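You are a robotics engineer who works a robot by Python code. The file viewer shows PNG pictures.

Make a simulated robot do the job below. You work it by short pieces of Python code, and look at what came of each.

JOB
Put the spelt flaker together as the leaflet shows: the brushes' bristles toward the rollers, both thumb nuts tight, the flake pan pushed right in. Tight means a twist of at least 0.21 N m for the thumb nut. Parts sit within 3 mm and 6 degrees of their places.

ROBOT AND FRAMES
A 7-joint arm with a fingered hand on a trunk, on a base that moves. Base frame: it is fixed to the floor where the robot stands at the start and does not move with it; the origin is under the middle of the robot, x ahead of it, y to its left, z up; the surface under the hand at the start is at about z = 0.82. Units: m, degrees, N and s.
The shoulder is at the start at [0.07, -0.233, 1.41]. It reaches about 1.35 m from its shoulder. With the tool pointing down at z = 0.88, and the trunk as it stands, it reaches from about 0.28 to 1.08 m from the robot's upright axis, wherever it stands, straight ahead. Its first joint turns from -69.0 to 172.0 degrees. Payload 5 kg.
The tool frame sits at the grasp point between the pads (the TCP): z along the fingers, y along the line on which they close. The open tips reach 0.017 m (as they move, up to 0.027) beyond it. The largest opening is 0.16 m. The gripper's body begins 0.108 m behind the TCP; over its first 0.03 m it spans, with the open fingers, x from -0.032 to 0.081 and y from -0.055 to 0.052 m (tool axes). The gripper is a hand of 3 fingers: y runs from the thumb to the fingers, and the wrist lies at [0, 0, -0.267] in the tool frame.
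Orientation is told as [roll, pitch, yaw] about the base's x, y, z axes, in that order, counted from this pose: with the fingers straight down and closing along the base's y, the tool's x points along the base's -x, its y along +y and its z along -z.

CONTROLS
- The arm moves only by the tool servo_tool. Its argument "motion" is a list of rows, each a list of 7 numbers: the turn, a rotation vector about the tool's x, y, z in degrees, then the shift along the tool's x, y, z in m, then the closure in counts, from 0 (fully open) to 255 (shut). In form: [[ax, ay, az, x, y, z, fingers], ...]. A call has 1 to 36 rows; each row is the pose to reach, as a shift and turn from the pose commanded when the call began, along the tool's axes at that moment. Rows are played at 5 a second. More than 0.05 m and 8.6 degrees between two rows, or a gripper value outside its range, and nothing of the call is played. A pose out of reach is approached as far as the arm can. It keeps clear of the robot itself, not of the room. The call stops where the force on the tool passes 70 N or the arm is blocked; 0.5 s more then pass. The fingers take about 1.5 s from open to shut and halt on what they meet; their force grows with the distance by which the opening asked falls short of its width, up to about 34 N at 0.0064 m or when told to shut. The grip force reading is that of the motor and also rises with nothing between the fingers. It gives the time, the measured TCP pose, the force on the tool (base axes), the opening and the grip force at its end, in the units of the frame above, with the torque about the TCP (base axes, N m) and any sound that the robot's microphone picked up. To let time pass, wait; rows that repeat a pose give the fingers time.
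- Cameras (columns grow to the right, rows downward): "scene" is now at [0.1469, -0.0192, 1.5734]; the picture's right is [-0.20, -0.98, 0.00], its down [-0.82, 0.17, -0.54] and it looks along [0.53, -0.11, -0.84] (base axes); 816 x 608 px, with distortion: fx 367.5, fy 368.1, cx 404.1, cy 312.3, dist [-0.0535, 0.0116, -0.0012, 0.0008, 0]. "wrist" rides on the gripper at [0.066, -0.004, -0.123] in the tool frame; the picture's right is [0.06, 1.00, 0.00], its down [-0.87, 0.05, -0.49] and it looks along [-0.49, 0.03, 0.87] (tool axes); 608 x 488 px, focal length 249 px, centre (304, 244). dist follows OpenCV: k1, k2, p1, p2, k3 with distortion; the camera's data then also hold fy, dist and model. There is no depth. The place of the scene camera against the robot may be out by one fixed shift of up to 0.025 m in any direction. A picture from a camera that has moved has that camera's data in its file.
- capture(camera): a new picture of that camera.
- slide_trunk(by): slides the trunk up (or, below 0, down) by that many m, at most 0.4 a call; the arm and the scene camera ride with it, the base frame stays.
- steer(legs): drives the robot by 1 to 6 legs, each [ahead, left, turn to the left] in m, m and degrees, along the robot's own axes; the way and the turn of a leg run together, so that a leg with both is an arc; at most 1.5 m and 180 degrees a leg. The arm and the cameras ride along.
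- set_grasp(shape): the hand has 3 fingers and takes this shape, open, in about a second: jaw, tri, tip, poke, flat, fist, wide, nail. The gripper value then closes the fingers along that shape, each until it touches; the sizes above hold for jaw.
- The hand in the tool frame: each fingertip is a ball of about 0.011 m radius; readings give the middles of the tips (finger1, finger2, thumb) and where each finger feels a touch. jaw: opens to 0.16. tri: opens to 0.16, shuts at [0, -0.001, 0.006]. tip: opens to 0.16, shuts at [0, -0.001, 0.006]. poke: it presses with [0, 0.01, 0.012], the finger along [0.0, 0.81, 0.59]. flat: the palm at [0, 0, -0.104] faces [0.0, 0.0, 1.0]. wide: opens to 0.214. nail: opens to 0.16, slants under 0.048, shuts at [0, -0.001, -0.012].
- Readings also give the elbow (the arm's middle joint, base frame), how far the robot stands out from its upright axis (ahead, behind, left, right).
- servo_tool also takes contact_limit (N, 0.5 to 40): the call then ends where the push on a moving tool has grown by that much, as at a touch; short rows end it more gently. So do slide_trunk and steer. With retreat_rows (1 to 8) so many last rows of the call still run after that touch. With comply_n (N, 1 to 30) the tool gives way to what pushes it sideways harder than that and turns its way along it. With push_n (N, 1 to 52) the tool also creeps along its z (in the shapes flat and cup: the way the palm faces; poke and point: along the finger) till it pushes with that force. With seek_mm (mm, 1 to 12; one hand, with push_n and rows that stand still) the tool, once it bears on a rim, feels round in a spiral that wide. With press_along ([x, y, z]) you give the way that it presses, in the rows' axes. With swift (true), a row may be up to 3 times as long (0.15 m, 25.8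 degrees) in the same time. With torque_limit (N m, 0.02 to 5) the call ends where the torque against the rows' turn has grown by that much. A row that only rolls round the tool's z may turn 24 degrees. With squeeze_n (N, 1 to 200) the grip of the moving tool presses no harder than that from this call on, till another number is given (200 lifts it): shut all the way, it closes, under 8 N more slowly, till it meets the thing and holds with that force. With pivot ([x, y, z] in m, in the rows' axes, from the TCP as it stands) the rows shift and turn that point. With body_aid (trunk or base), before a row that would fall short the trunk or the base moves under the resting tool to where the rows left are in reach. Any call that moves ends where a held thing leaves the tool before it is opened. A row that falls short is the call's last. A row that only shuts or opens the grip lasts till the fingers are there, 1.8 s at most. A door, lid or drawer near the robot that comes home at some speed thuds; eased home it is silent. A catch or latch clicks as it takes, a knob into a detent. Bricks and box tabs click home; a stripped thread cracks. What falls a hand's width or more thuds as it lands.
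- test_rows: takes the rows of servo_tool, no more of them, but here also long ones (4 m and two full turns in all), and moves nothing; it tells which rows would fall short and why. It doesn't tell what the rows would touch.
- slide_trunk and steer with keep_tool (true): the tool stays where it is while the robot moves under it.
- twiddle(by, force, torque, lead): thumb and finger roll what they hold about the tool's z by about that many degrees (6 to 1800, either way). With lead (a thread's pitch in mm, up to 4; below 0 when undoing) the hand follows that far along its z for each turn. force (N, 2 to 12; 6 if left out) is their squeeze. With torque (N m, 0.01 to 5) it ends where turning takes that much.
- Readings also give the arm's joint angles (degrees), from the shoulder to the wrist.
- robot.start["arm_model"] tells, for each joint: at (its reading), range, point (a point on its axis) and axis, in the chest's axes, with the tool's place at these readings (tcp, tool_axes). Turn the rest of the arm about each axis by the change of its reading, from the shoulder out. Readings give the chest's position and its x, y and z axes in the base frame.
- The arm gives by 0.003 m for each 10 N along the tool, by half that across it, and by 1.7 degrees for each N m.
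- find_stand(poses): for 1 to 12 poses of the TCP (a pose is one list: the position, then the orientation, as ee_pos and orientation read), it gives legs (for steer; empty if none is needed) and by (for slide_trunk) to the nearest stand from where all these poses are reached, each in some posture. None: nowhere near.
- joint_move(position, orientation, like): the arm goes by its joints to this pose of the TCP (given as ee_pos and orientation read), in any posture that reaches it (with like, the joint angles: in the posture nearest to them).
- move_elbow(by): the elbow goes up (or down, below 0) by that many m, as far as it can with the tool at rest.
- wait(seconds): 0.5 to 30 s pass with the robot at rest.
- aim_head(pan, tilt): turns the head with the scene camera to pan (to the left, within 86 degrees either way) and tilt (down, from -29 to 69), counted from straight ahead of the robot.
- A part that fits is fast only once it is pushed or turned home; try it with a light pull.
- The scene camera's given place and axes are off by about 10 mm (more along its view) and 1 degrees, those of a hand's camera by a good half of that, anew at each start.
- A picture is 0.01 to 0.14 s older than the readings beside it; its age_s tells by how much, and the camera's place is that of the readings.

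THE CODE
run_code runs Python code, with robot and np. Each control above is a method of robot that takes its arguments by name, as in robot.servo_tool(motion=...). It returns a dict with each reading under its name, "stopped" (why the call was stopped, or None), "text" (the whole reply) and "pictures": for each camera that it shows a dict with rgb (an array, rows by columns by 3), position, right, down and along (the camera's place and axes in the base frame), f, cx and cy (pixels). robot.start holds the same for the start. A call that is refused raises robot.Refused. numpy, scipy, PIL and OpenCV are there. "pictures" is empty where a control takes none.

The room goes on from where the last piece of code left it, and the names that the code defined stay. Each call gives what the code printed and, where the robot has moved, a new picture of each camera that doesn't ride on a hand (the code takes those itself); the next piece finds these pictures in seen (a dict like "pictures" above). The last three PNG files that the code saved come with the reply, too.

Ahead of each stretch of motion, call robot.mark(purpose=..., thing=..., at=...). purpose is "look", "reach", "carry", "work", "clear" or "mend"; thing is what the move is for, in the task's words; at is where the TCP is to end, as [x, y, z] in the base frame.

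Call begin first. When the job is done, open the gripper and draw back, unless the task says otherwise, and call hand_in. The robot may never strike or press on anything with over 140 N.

Request:
begin()

```text
The code runs in /workdir/runs/start0.
time_s: 0.0
ee_pos: [0.519, 0.3008, 1.1836]
orientation: [-0.1, -0.1, 0.0]
ft_force: [-0.6, -0.5, 0.0]
moment: [-0.02, 0.0, -0.01]
opening: 0.1599
grip_force: 0.0
shape: jaw
fingertips: [[0.0145, 0.0901, 0.0071], [-0.0148, 0.0897, 0.0074], [0.0, -0.0921, 0.0049]]
joint angles: [109.9, -7.8, -92.0, 102.8, -80.9, 17.9, 111.7]
elbow: [0.59, -0.1173, 1.5959]
trunk travel left (down, up): [-0.8, 0.14]
robot x, y, heading: [0.0014, 0.0011, -0.1]
stands out: [0.688, 0.28, 0.403, 0.312]
chest position: [0.0067, -0.0002, 1.4092]
chest axes: [[1.0, 0.0, -0.0043], [0.0, 1.0, 0.0004], [0.0043, -0.0004, 1.0]]
head pan, tilt: [-11.6, 56.9]
at 0 s; pictures: scene
```

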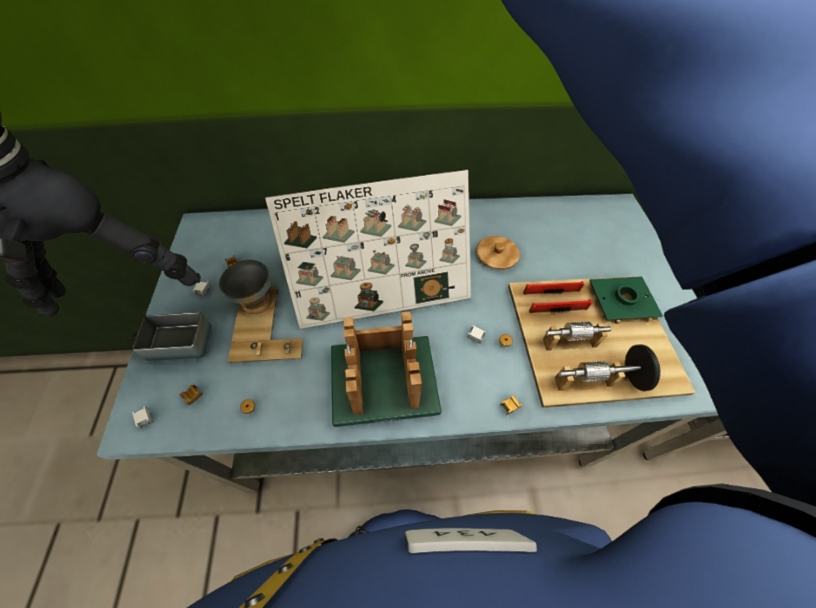

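```python
from PIL import Image
import cv2
print(robot.start.keys())
print(robot.start['arm_model'])
sc=robot.start['pictures']['scene']
print({k:v for k,v in sc.items() if k!='rgb'})
def crop(p,x0,y0,x1,y1,s,name):
    im=Image.fromarray(p['rgb'] if isinstance(p,dict) else p).crop((x0,y0,x1,y1)).resize((int((x1-x0)*s),int((y1-y0)*s)),Image.BICUBIC)
    im.save(name)
crop(sc,255,160,485,335,6,'a.png')
crop(sc,110,230,330,450,5,'b.png')
w=robot.capture(camera='wrist')
print(w.keys())
wp=w['pictures']['wrist']
print({k:v for k,v in wp.items() if k!='rgb'})
Image.fromarray(wp['rgb']).save('w.png')
```

```text
dict_keys(['stopped', 'text', 'time_s', 'ee_pos', 'orientation', 'ft_force', 'moment', 'opening', 'grip_force', 'shape', 'fingertips', 'joint angles', 'elbow', 'trunk travel left (down, up)', 'robot x, y, heading', 'stands out', 'chest position', 'chest axes', 'head pan, tilt', 'pictures', 'arm_model'])
{'at': [109.89, -7.84, -91.98, 102.83, -80.89, 17.93, 111.75], 'range': [[-66.0, 170.0], [-23.0, 147.0], [-147.0, 147.0], [2.0, 144.0], [-84.0, 84.0], [-115.0, 115.0], [-172.0, 172.0]], 'point': [[0.0639, -0.1447, 0.0009], [0.0639, -0.2327, 0.0009], [0.2206, -0.2097, 0.0584], [0.5818, -0.1187, 0.1894], [0.4794, 0.2912, 0.1362], [0.5071, 0.302, 0.0468], [0.5075, 0.302, -0.0082]], 'axis': [[0.0, -1.0, 0.0004], [0.3443, -0.0004, -0.9389], [0.9301, 0.1365, 0.341], [-0.3485, 0.0345, 0.9367], [0.8811, 0.3529, 0.3148], [-0.3708, 0.9287, -0.0031], [0.008, -0.0002, -1.0]], 'slides': [False, False, False, False, False, False, False], 'tcp': [0.5092, 0.3019, -0.2199], 'tool_axes': [[-1.0, -0.0004, -0.008], [-0.0004, 1.0, -0.0002], [0.008, -0.0002, -1.0]]}
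{'position': array([ 0.1469, -0.0192,  1.5734]), 'right': array([-2.019e-01, -9.794e-01,  5.000e-04]), 'down': array([-0.823 ,  0.1694, -0.5422]), 'along': array([ 0.5309, -0.1099, -0.8403]), 'f': 367.5, 'cx': 404.1, 'cy': 312.3, 'fy': 368.1, 'dist': array([-0.0535,  0.0116, -0.0012,  0.0008,  0.    ]), 'model': 'radial', 'age_s': 0.026}
dict_keys(['stopped', 'text', 'taken', 'pictures'])
{'position': array([0.4541, 0.297 , 1.3073]), 'right': array([-6.110e-02,  9.981e-01,  5.000e-04]), 'down': array([0.8701, 0.053 , 0.4901]), 'along': array([ 0.4891,  0.0304, -0.8717]), 'f': 248.9, 'cx': 304.0, 'cy': 244.0, 'age_s': 0.034}
at 0 s; pictures: a.png, b.png, w.png
```

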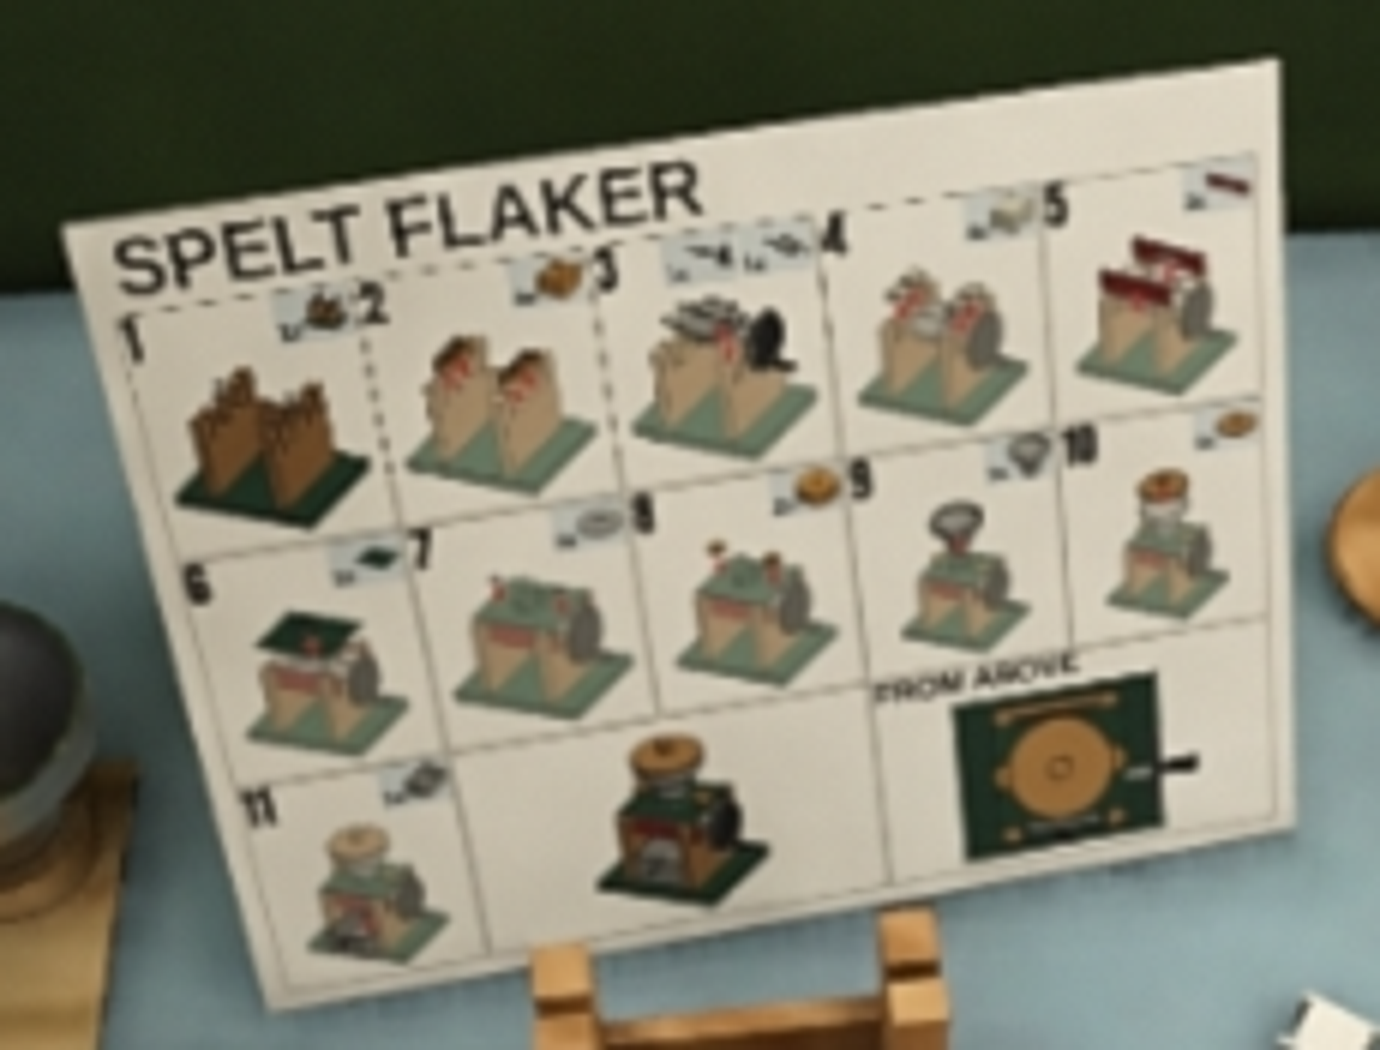

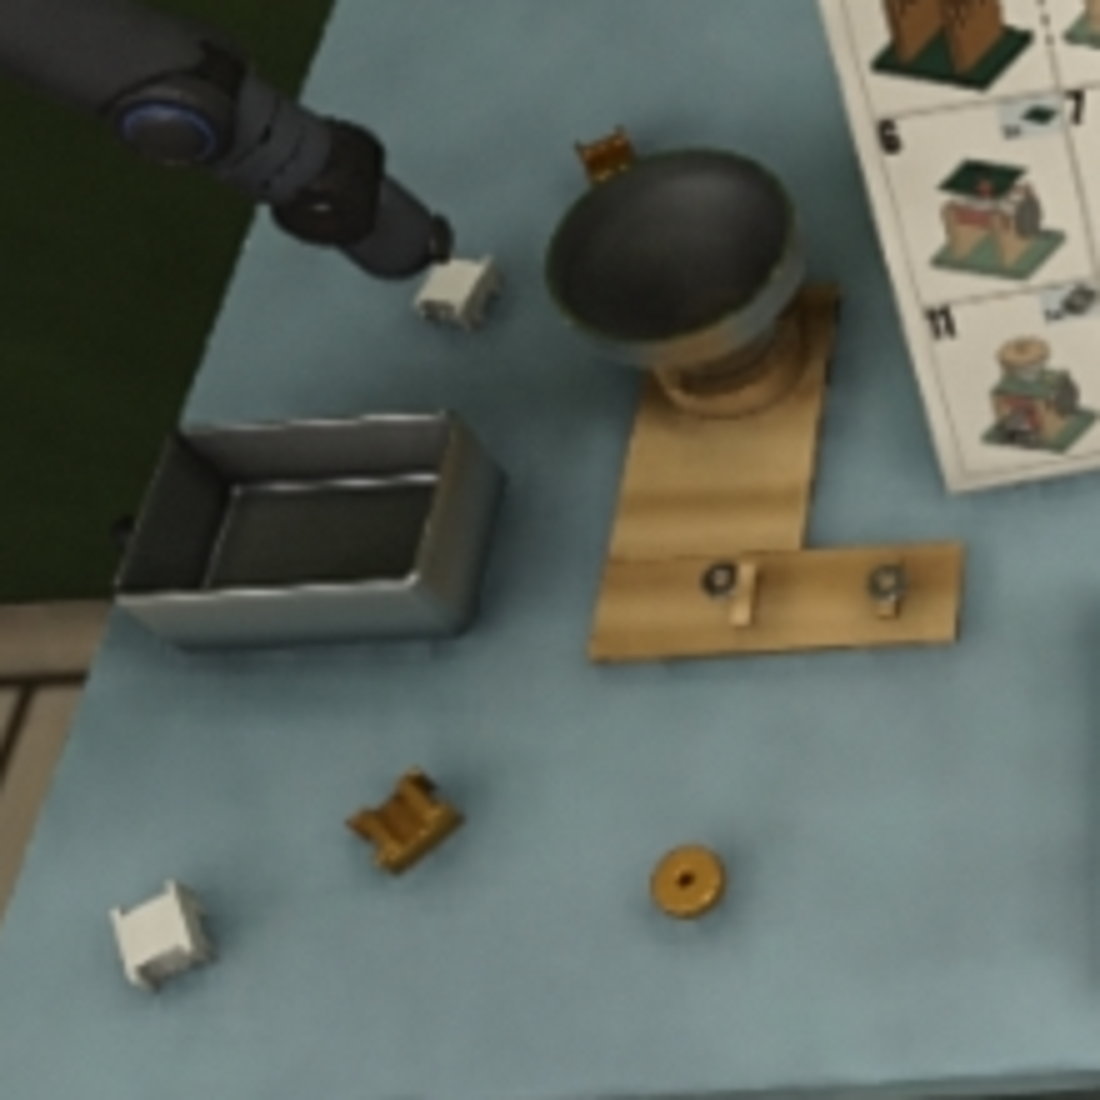

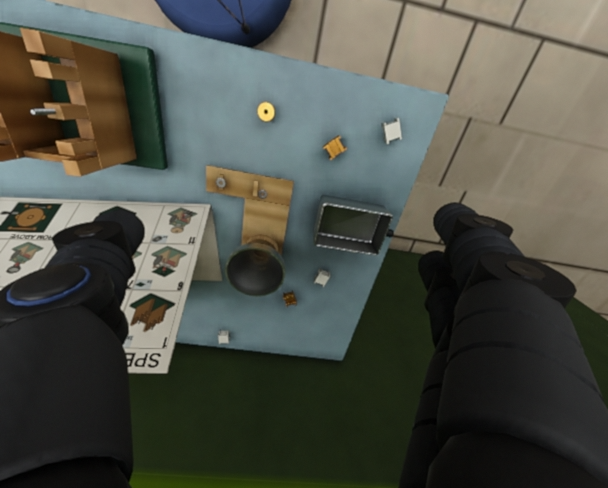

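```python
crop(sc,455,220,705,425,5.5,'a.png')
crop(sc,315,295,455,435,8,'b.png')
crop(wp,0,0,420,380,3.2,'w.png')
```

```text
at 0 s; pictures: a.png, b.png, w.png
```

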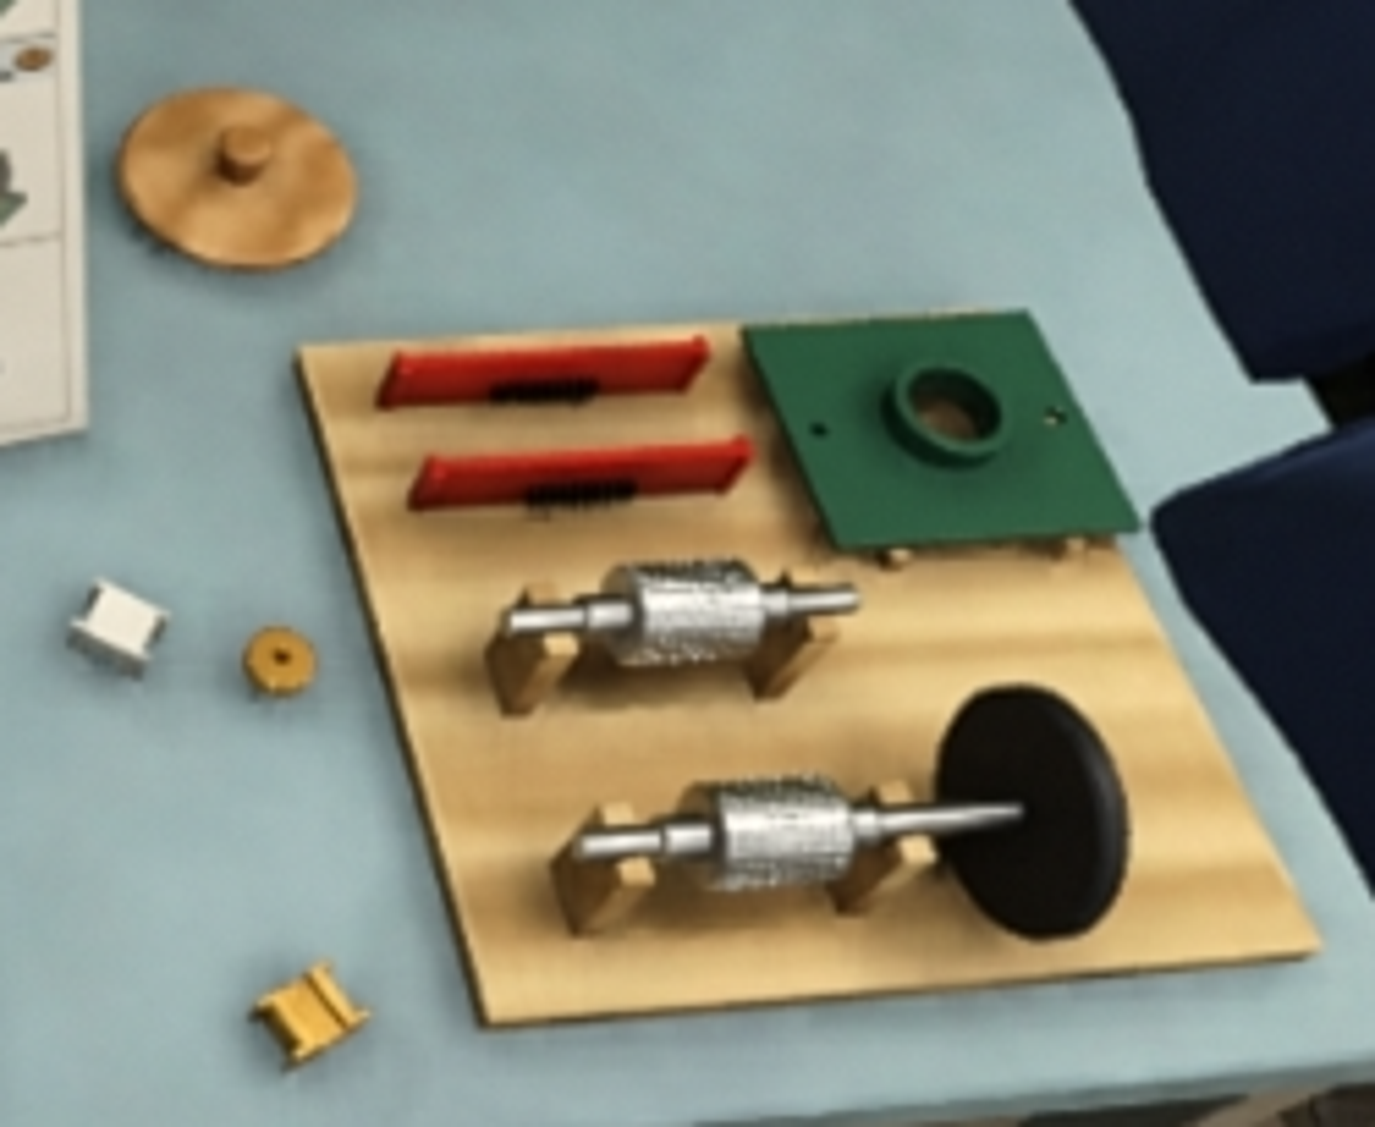

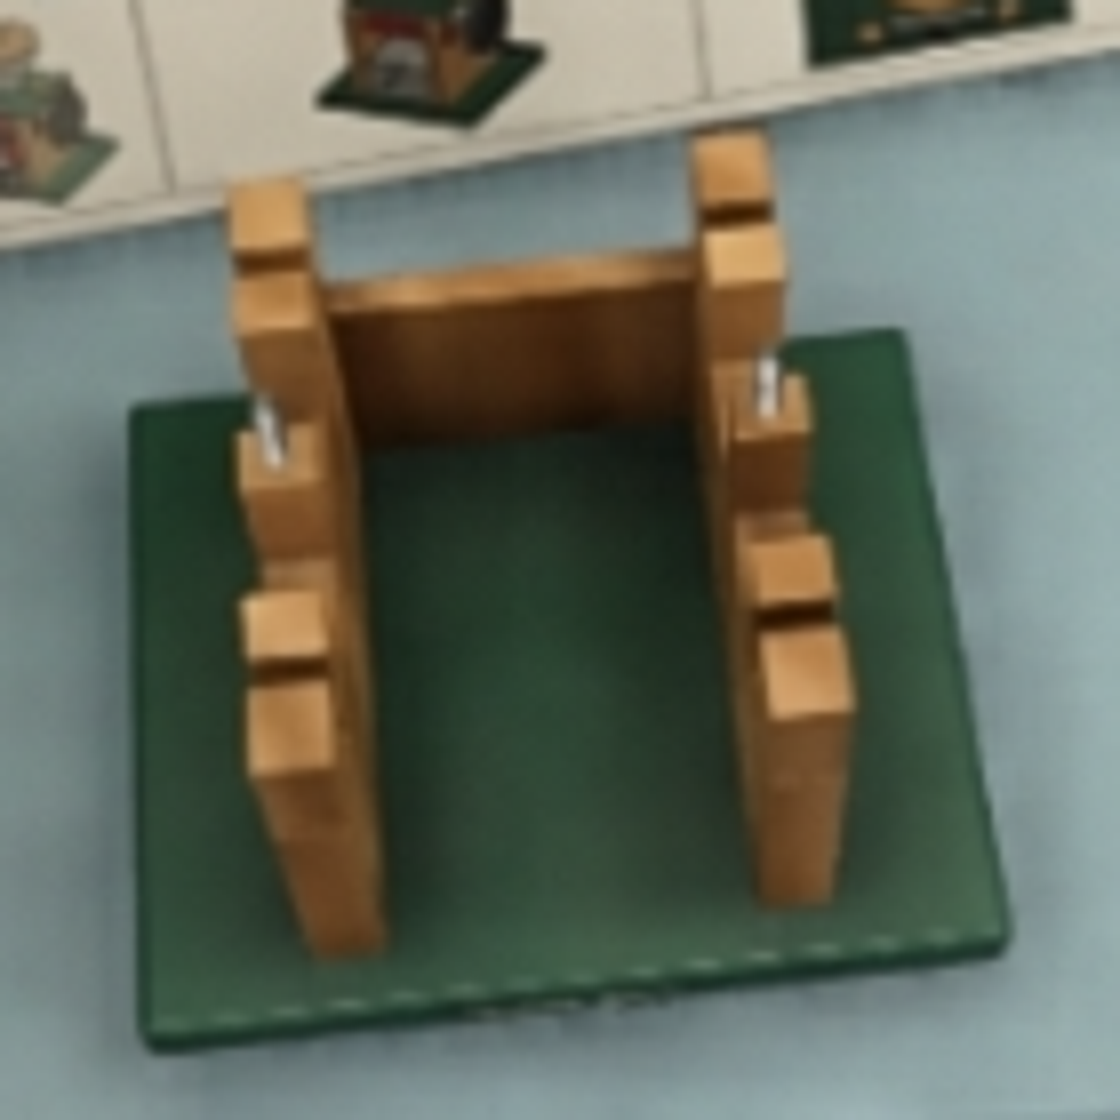

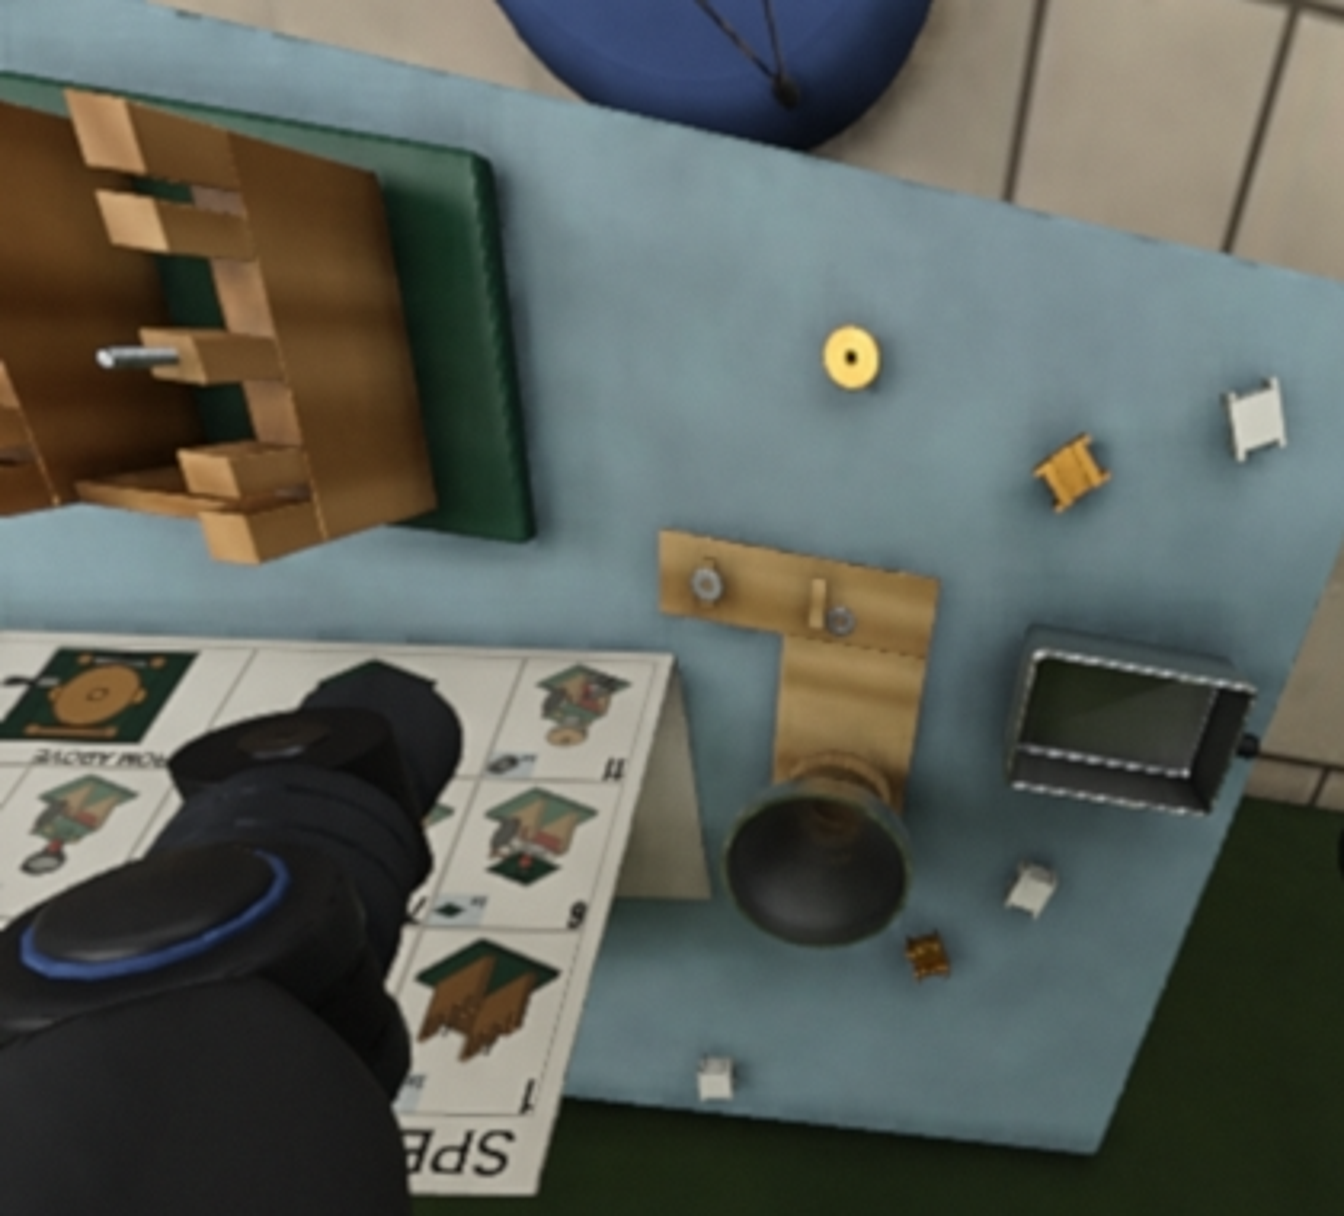

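```python
from scipy.spatial.transform import Rotation as Rot, Slerp
from PIL import ImageDraw
np.set_printoptions(precision=4,suppress=True)
R0=np.diag([-1.,1,-1])
def o2R(o): return Rot.from_euler('xyz',o,degrees=True).as_matrix()@R0
def R2o(R): return Rot.from_matrix(R@R0.T).as_euler('xyz',degrees=True)
def camR(p):
    M=np.array([p['right'],p['down'],p['along']],float)
    u,s,vt=np.linalg.svd(M); return u@vt
def proj(p,X):
    X=np.atleast_2d(np.array(X,float)); c=(X-p['position'])@camR(p).T
    x=c[:,0]/c[:,2]; y=c[:,1]/c[:,2]
    if 'dist' in p:
        k1,k2,p1,p2,k3=p['dist']; r2=x*x+y*y; rad=1+k1*r2+k2*r2*r2+k3*r2**3
        x,y=x*rad+2*p1*x*y+p2*(r2+2*x*x), y*rad+p1*(r2+2*y*y)+2*p2*x*y
    return np.stack([p['f']*x+p['cx'],p.get('fy',p['f'])*y+p['cy']],1)
def ray(p,u,v):
    if 'dist' in p:
        K=np.array([[p['f'],0,p['cx']],[0,p.get('fy',p['f']),p['cy']],[0,0,1]])
        x,y=cv2.undistortPoints(np.array([[[u,v]]],float),K,np.array(p['dist']))[0,0]
    else: x,y=(u-p['cx'])/p['f'],(v-p['cy'])/p['f']
    d=camR(p).T@np.array([x,y,1]); return d/np.linalg.norm(d)
def onz(p,u,v,z):
    d=ray(p,u,v); o=np.array(p['position']); return o+d*(z-o[2])/d[2]
def tri(obs):
    A=np.zeros((3,3));b=np.zeros(3)
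    for p,u,v in obs:
        d=ray(p,u,v);M=np.eye(3)-np.outer(d,d);A+=M;b+=M@p['position']
    X=np.linalg.solve(A,b)
    return X,[ (proj(p,X)[0]-[u,v]).round(1) for p,u,v in obs]
def topview(p,z,x0,x1,y0,y1,res,name=None,grid=0.05):
    xs=np.arange(x1,x0,-res); ys=np.arange(y1,y0,-res)
    Y,X=np.meshgrid(ys,xs)
    uv=proj(p,np.stack([X.ravel(),Y.ravel(),np.full(X.size,z)],1)).reshape(*X.shape,2).astype(np.float32)
    im=Image.fromarray(cv2.remap(p['rgb'],uv[...,0]-0.5,uv[...,1]-0.5,cv2.INTER_CUBIC))
    d=ImageDraw.Draw(im)
    if grid:
        for gx in np.arange(np.ceil(x0/grid)*grid,x1,grid):
            r=(x1-gx)/res; d.line([0,r,12,r],fill=(255,255,0)); d.text((14,r-5),'%.3f'%gx,fill=(255,255,0))
            for gy in np.arange(np.ceil(y0/grid)*grid,y1,grid):
                c=(y1-gy)/res; d.line([c-3,r,c+3,r],fill=(255,0,255)); d.line([c,r-3,c,r+3],fill=(255,0,255))
        for gy in np.arange(np.ceil(y0/grid)*grid,y1,grid):
            c=(y1-gy)/res; d.line([c,0,c,12],fill=(255,255,0)); d.text((c-15,14),'%.3f'%gy,fill=(255,255,0))
    if name: im.save(name)
    return im
topview(sc,0.82,0.15,1.1,-0.9,0.6,0.001,'a.png')
topview(wp,0.82,0.15,1.1,-0.4,0.7,0.001,'b.png')
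for nm,a,b in [('nut',(247.5,406),(266,111.5)),('shell',(191,394),(335,147.5)),('cap',(141,416),(392.5,130.5)),('cap2',(201,288),(322.5,277)),('shell2',(231,261),(290,298.5)),('stud',(348,345),(33,111.5)),('washer',(287.5,346.5),(221,182.5)),('washer2',(254,346),(262,193.5))]:
    print(nm,tri([(sc,*a),(wp,*b)]))
```

```text
nut (array([0.4598, 0.2419, 0.8394]), [array([ 3.2, -4.9]), array([ 4.2, -5.8])])
shell (array([0.5099, 0.3636, 0.8358]), [array([ 3.6, -4.2]), array([ 4.5, -4.6])])
cap (array([0.4775, 0.4606, 0.8372]), [array([ 5. , -3.6]), array([ 5.9, -4.1])])
cap2 (array([0.7736, 0.3597, 0.8645]), [array([ 0.3, -3.3]), array([ 1.1, -3.6])])
shell2 (array([0.8396, 0.2896, 0.8684]), [array([-0.2, -2. ]), array([ 0.4, -2.2])])
stud (array([0.4708, 0.0128, 1.0026]), [array([ 1.2, -5.3]), array([ 3.7, -8.2])])
washer (array([0.5811, 0.156 , 0.8459]), [array([ 1.4, -4.5]), array([ 2.5, -5.1])])
washer2 (array([0.5983, 0.2313, 0.844 ]), [array([ 1.6, -4.4]), array([ 2.7, -4.9])])
at 0 s; pictures: a.png, b.png
```

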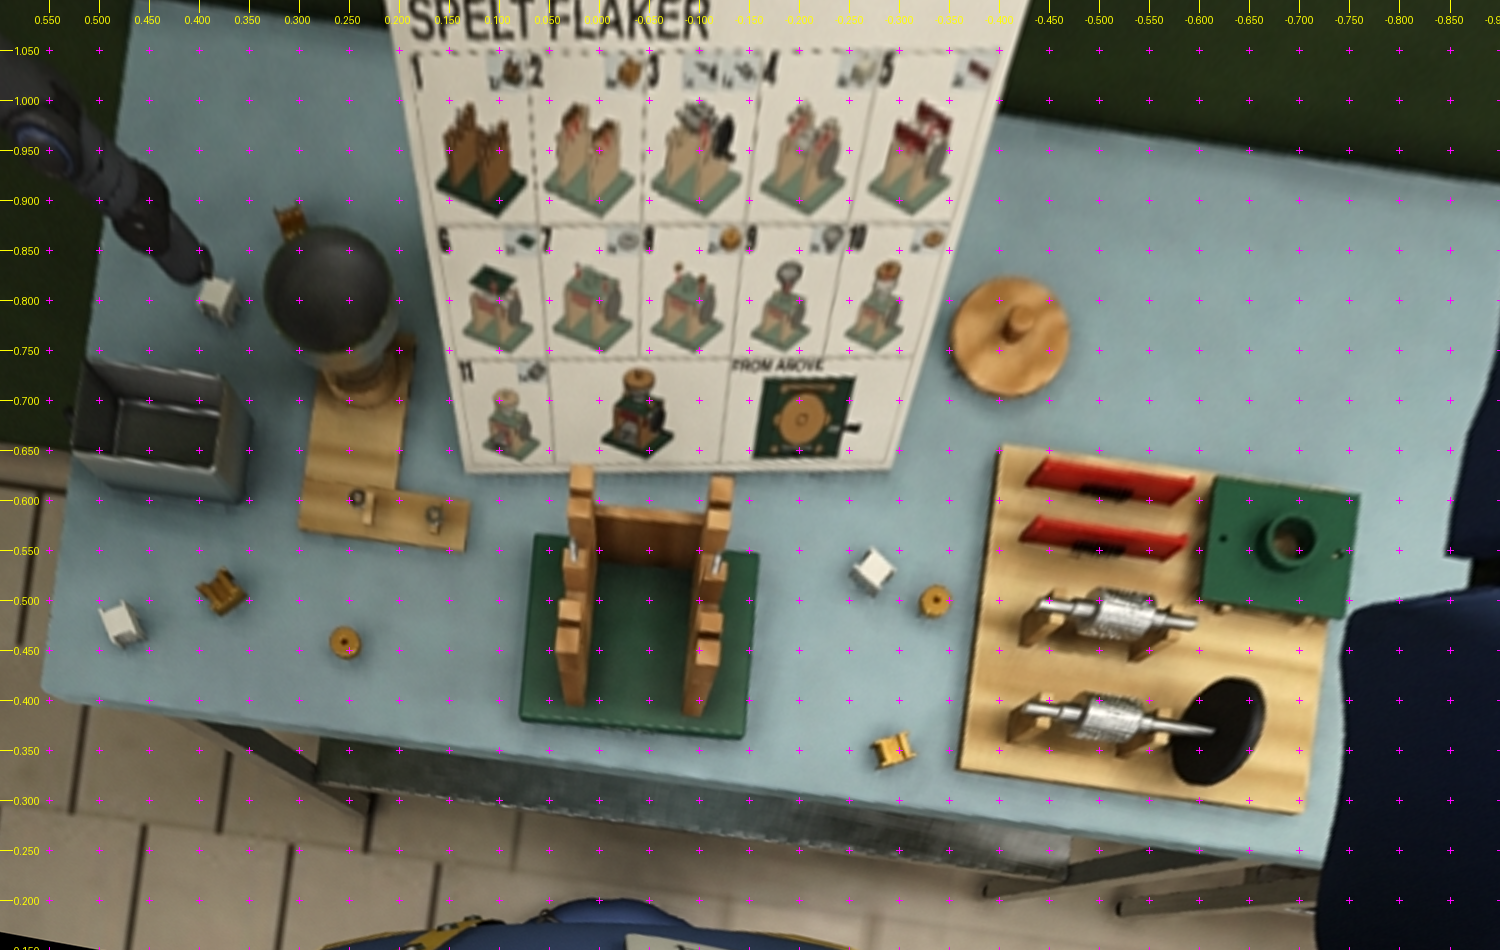

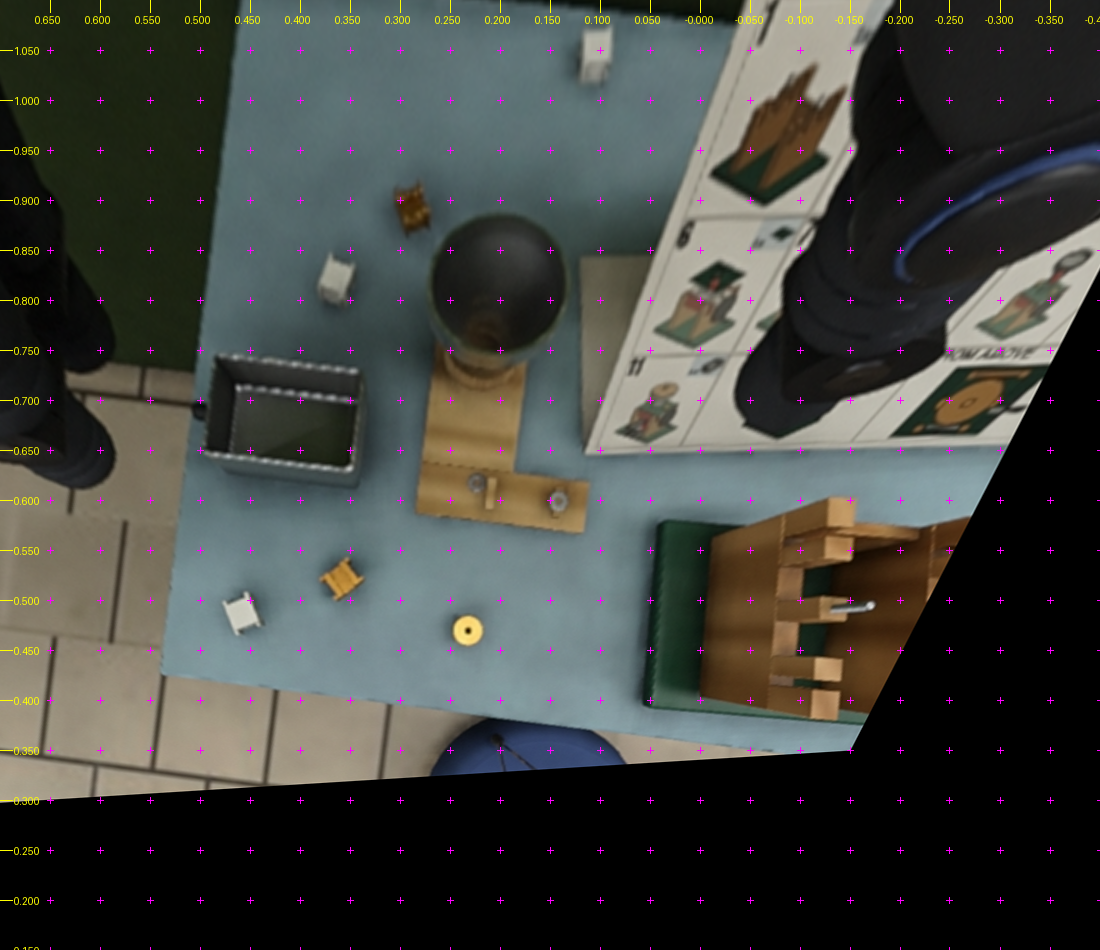

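```python
crop(sc,385,305,435,395,14,'a.png')
crop(sc,330,310,380,400,14,'b.png')
crop(wp,0,15,170,185,7,'w.png')
```

```text
at 0 s; pictures: a.png, b.png, w.png
```

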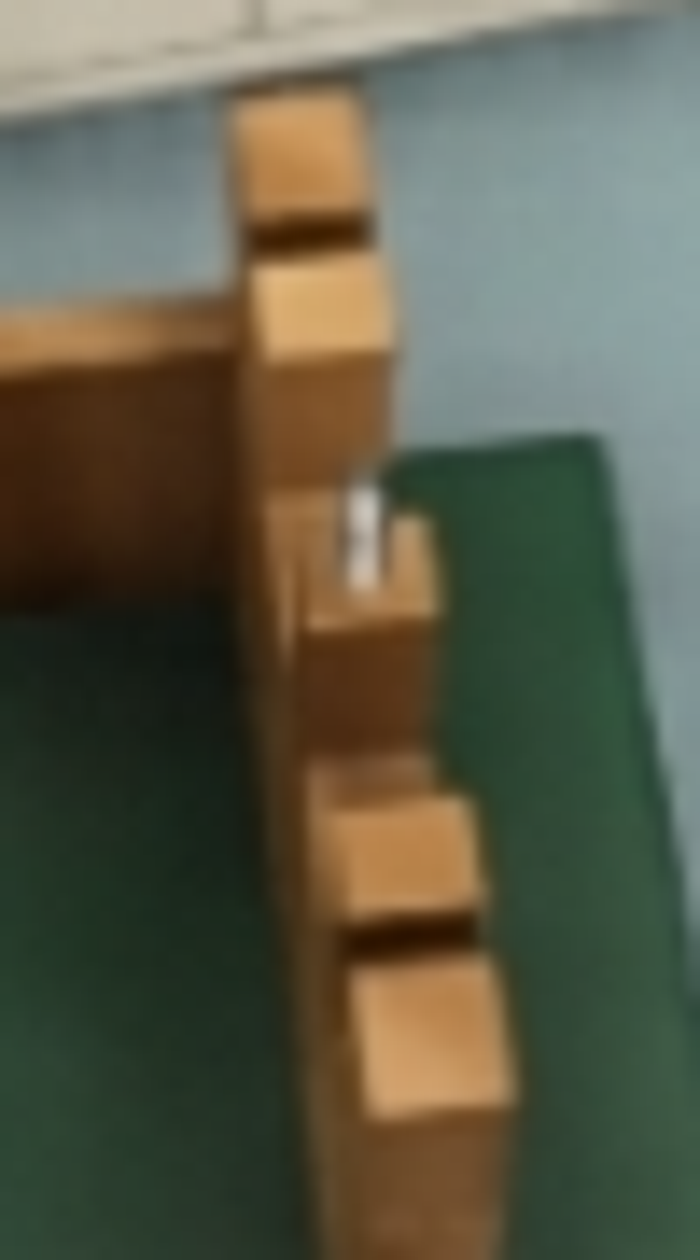

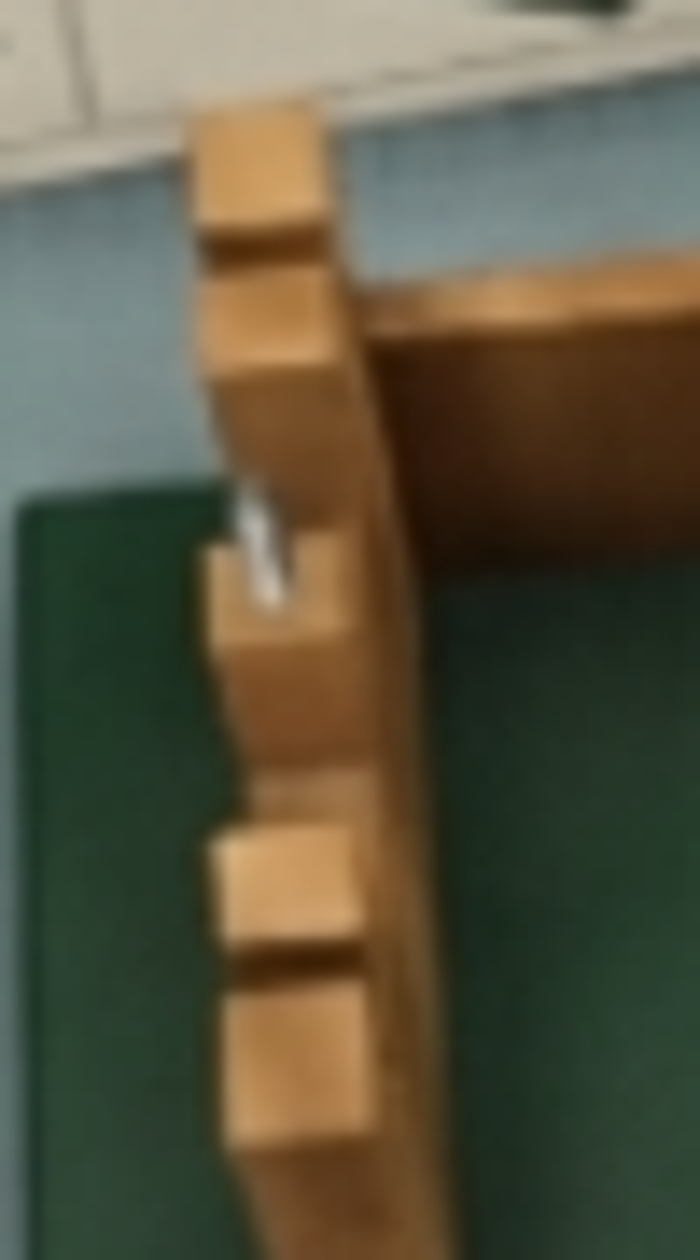

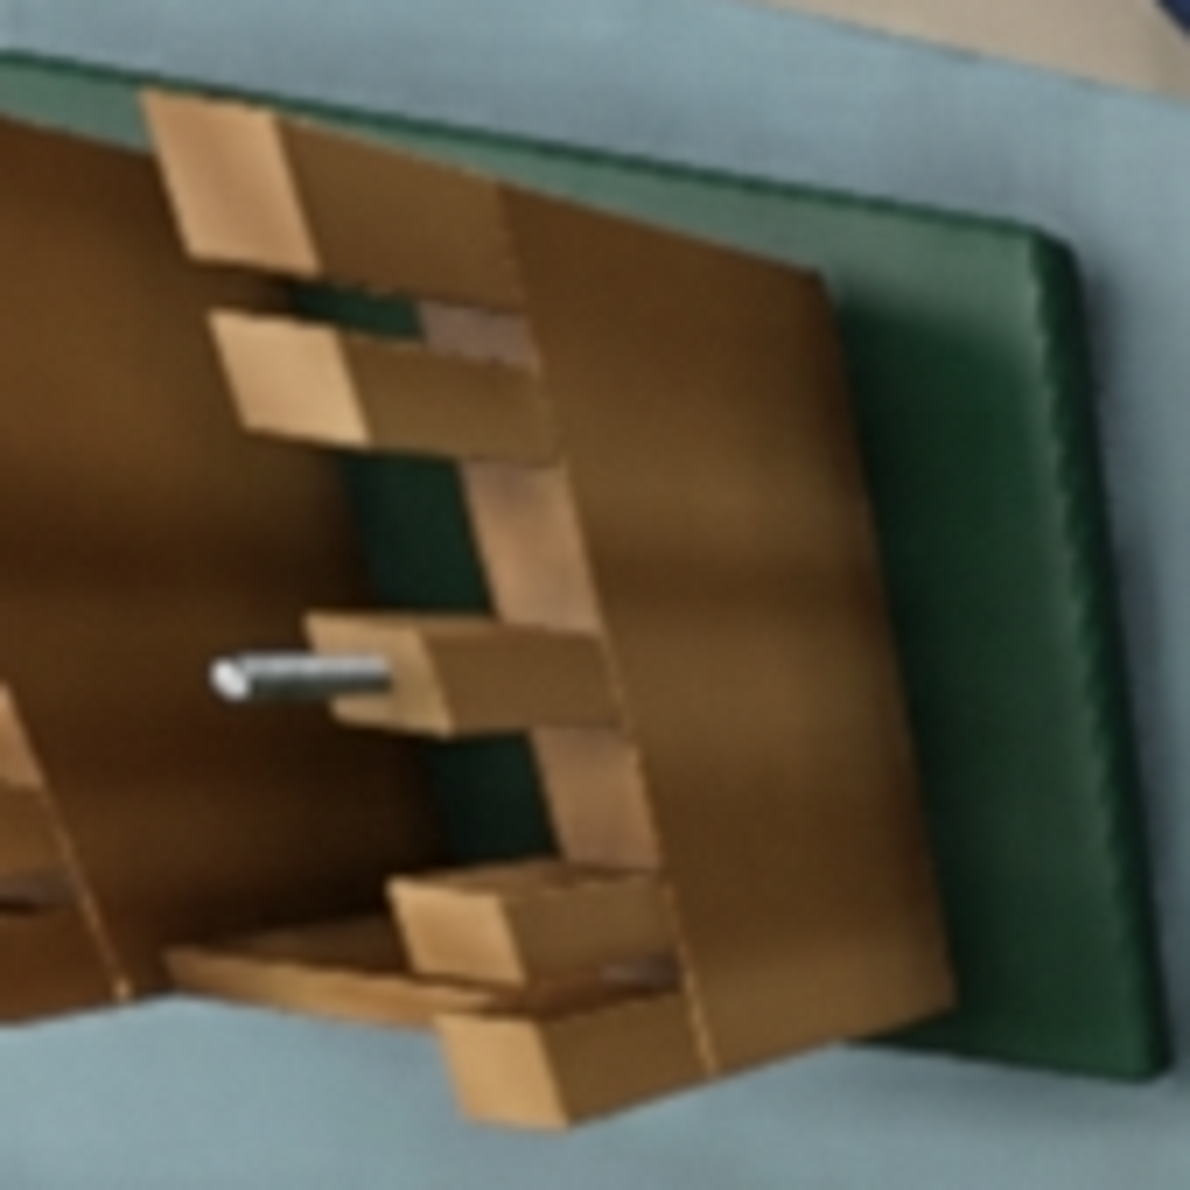

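```python
topview(wp,0.835,0.46,0.58,0.30,0.42,0.00015,'a.png',grid=0.02)
topview(sc,0.835,0.45,0.57,0.31,0.43,0.00015,'b.png',grid=0.02)
topview(sc,0.835,0.29,0.41,-0.35,-0.23,0.00015,'c.png',grid=0.02)
print(robot.start['text'])
```

```text
time_s: 0.0
ee_pos: [0.519, 0.3008, 1.1836]
orientation: [-0.1, -0.1, 0.0]
ft_force: [-0.6, -0.5, 0.0]
moment: [-0.02, 0.0, -0.01]
opening: 0.1599
grip_force: 0.0
shape: jaw
fingertips: [[0.0145, 0.0901, 0.0071], [-0.0148, 0.0897, 0.0074], [0.0, -0.0921, 0.0049]]
joint angles: [109.9, -7.8, -92.0, 102.8, -80.9, 17.9, 111.7]
elbow: [0.59, -0.1173, 1.5959]
trunk travel left (down, up): [-0.8, 0.14]
robot x, y, heading: [0.0014, 0.0011, -0.1]
stands out: [0.688, 0.28, 0.403, 0.312]
chest position: [0.0067, -0.0002, 1.4092]
chest axes: [[1.0, 0.0, -0.0043], [0.0, 1.0, 0.0004], [0.0043, -0.0004, 1.0]]
head pan, tilt: [-11.6, 56.9]
at 0 s; pictures: a.png, b.png, c.png
```

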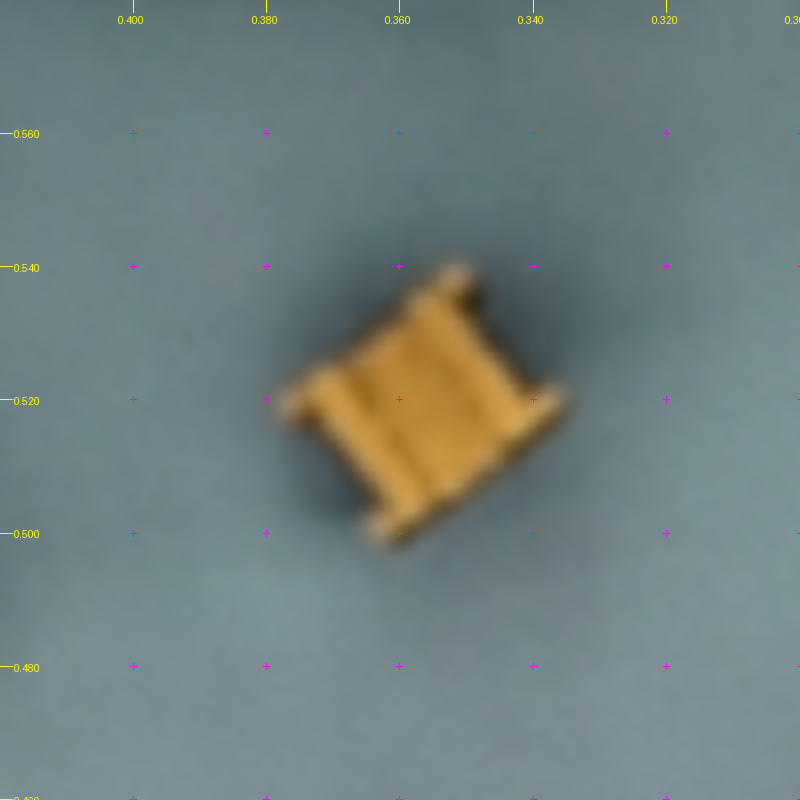

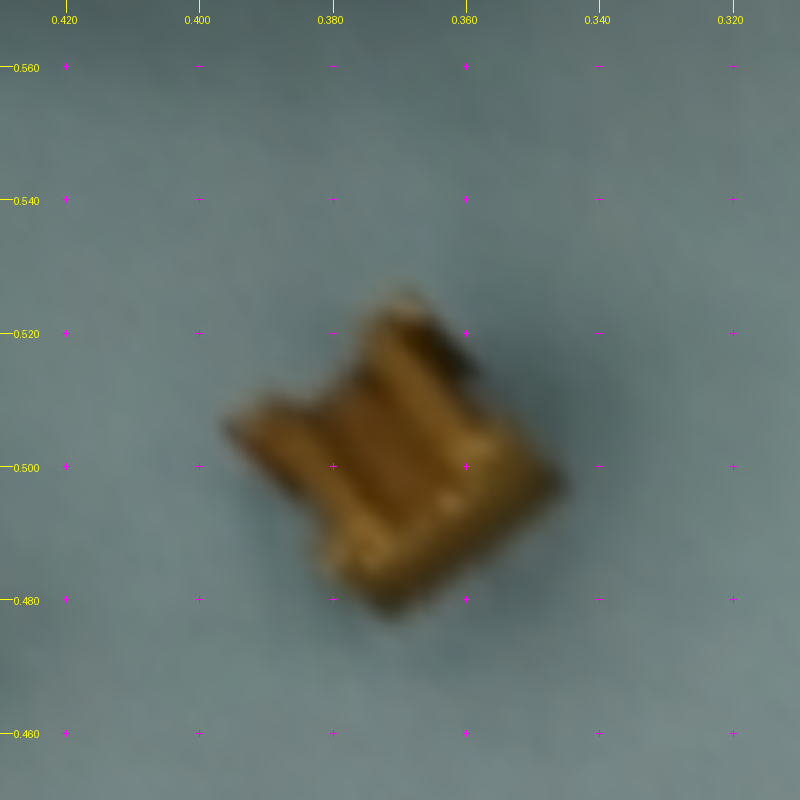

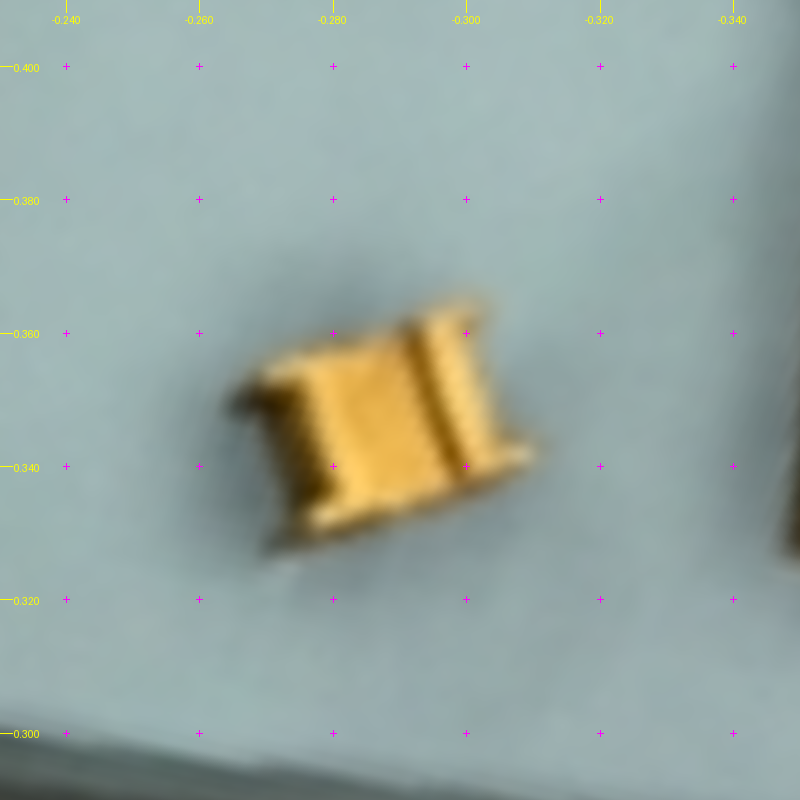

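```python
import pickle,time
S={'r':robot.start,'g':0}
def upd(r):
    if 'ee_pos' in r: S['r']=r
    return r
def P(): return np.array(S['r']['ee_pos'],float)
def RR(): return o2R(S['r']['orientation'])
def brief(r=None):
    r=r or S['r']
    ks=['time_s','ee_pos','orientation','ft_force','moment','opening','grip_force','stopped']
    print({k:r.get(k) for k in ks})
    known=('time_s','ee_pos','orientation','ft_force','moment','opening','grip_force','shape','elbow','trunk travel','robot x','stands out','chest','head pan')
    for l in r['text'].split('\n'):
        if not l.startswith(known): print('   ',l)
def cnt(w): return float(np.clip(255*(1-w/0.16),0,255))
def row(p,R,g,p0=None,Rb=None):
    p0=P() if p0 is None else p0; Rb=RR() if Rb is None else Rb
    return list(map(float,Rot.from_matrix(Rb.T@R).as_rotvec(degrees=True)))+list(map(float,Rb.T@(np.array(p)-p0)))+[float(g)]
def plan(wps,v=0.04,w=7.5,blend=0.04,acc=0.012,vend=None):
    """wps: list of (p,R or None,g or None). returns list of (p,R,g) at 5 Hz with rounded corners and eased ends"""
    pts=[(P(),RR(),S['g'])]
    for p,R,g in wps:
        pts.append((np.array(p,float),pts[-1][1] if R is None else R,pts[-1][2] if g is None else g))
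    D=[];Q=[];G=[]
    for (a,Ra,ga),(b,Rb,gb) in zip(pts[:-1],pts[1:]):
        rv=Rot.from_matrix(Ra.T@Rb).as_rotvec()
        L=max(np.linalg.norm(b-a),np.degrees(np.linalg.norm(rv))/w*v,1e-4)
        n=max(2,int(L/0.0005))
        t=np.arange(n)/n
        D.append(a+np.outer(t,b-a)); Q.append((Rot.from_matrix(Ra)*Rot.from_rotvec(np.outer(t,rv))).as_quat()); G.append(ga+t*(gb-ga))
    D=np.vstack(D+[pts[-1][0][None]]);Q=np.vstack(Q+[Rot.from_matrix(pts[-1][1]).as_quat()[None]]);G=np.concatenate(G+[[pts[-1][2]]])
    for i in range(1,len(Q)):
        if Q[i]@Q[i-1]<0: Q[i]=-Q[i]
    N=len(D); k=int(blend/0.0005/2)
    if k>0 and len(pts)>2:
        A=np.hstack([D,Q,G[:,None]]); B=A.copy()
        for i in range(N):
            h=min(k,i,N-1-i); B[i]=A[i-h:i+h+1].mean(0)
        D,Q,G=B[:,:3],B[:,3:7],B[:,7]
    L=(N-1)*0.0005
    n=1
    while True:
        i=np.arange(n); sp=np.minimum(v,np.minimum(acc*(i+1),(vend or acc)*(n-i)))
        if sp.sum()>=L: break
        n+=1
    s=np.cumsum(sp)/sp.sum()*(N-1)
    out=[]
    for x in s:
        j=min(int(x),N-2); f=x-j
        out.append((D[j]*(1-f)+D[j+1]*f,Rot.from_quat(Q[j]*(1-f)+Q[j+1]*f).as_matrix(),G[j]*(1-f)+G[j+1]*f))
    return out
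def play(path,**kw):
    i=0;base=(P(),RR())
    while i<len(path):
        ch=path[i:i+36]
        r=upd(robot.servo_tool(motion=[row(p,R,g,*base) for p,R,g in ch],**kw))
        S['g']=ch[-1][2]
        if r['stopped']: break
        base=(ch[-1][0],ch[-1][1]); i+=36
    return r
def go(wps,v=0.04,w=7.5,blend=0.04,acc=0.012,vend=None,quiet=False,**kw):
    r=play(plan(wps,v,w,blend,acc,vend),**kw)
    if not quiet or r['stopped']: brief(r)
    return r
def Y(yaw,roll=0,pitch=0): return o2R([roll,pitch,yaw])
def test(wps):
    rows=[row(p,R,0) for p,R in wps]
    print(robot.test_rows(motion=rows)['text'])
PICS=[]
def shot(cam='wrist',name=None,s=2):
    p=robot.capture(camera=cam)['pictures'][cam]; p=dict(p); p['cam']=cam; p['tp']=P(); p['tR']=RR(); p['tips']=S['r'].get('fingertips'); p['joints']=S['r']['joint angles']
    PICS.append(p); 
    if name: crop(p,0,0,p['rgb'].shape[1],p['rgb'].shape[0],s,name)
    print('pic',len(PICS)-1)
    return p
for q,c in((wp,'wrist'),(sc,'scene')):
    q=dict(q);q['cam']=c;q['tp']=P();q['tR']=RR();q['tips']=S['r']['fingertips'];PICS.append(q)
test([([0.52,0.36,0.95],Y(-54)),([0.52,0.36,0.83],Y(-54)),([0.52,0.36,1.05],Y(-54)),([0.47,0.02,1.05],Y(-5)),([0.47,0.02,0.95],Y(-5))])
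test([([0.89,0.29,1.1],Y(0)),([0.89,0.29,0.83],Y(0))])
test([([1.04,0.11,1.1],Y(0)),([1.04,0.11,0.83],Y(0))])
print(robot.find_stand(poses=[[1.04,0.11,0.83,0,0,0],[0.89,0.29,0.83,0,0,0],[0.35,-0.29,0.83,0,0,-75],[0.47,-0.04,1.2,0,0,-5]])['text'])
```

```text
every row is in reach
fingertips at the last pose, as now bent (base frame): [[0.462, 0.112, 0.945], [0.492, 0.109, 0.945], [0.461, -0.071, 0.946]]
would fall short: row 2 (row 2: joint 2 at its end (1 is at the shoulder); short by 0.033 m and 0.0 degrees; the last pose is in reach with the trunk moved by -0.1 m; with body_aid the robot looks for a place from which the rows are in reach)
fingertips at the last pose, as now bent (base frame): [[0.874, 0.381, 0.825], [0.904, 0.381, 0.825], [0.889, 0.199, 0.826]]
would fall short: row 1, 2 (row 1: joint 3 at its end (1 is at the shoulder); short by 0.013 m and 0.0 degrees; another posture of the arm reaches the last pose; with body_aid the robot looks for a place from which the rows are in reach)
fingertips at the last pose, as now bent (base frame): [[1.024, 0.201, 0.824], [1.054, 0.201, 0.824], [1.039, 0.019, 0.826]]
legs: [[0.075, 0.3, 0.0]]
by: -0.2
at 0 s; pictures: scene
```

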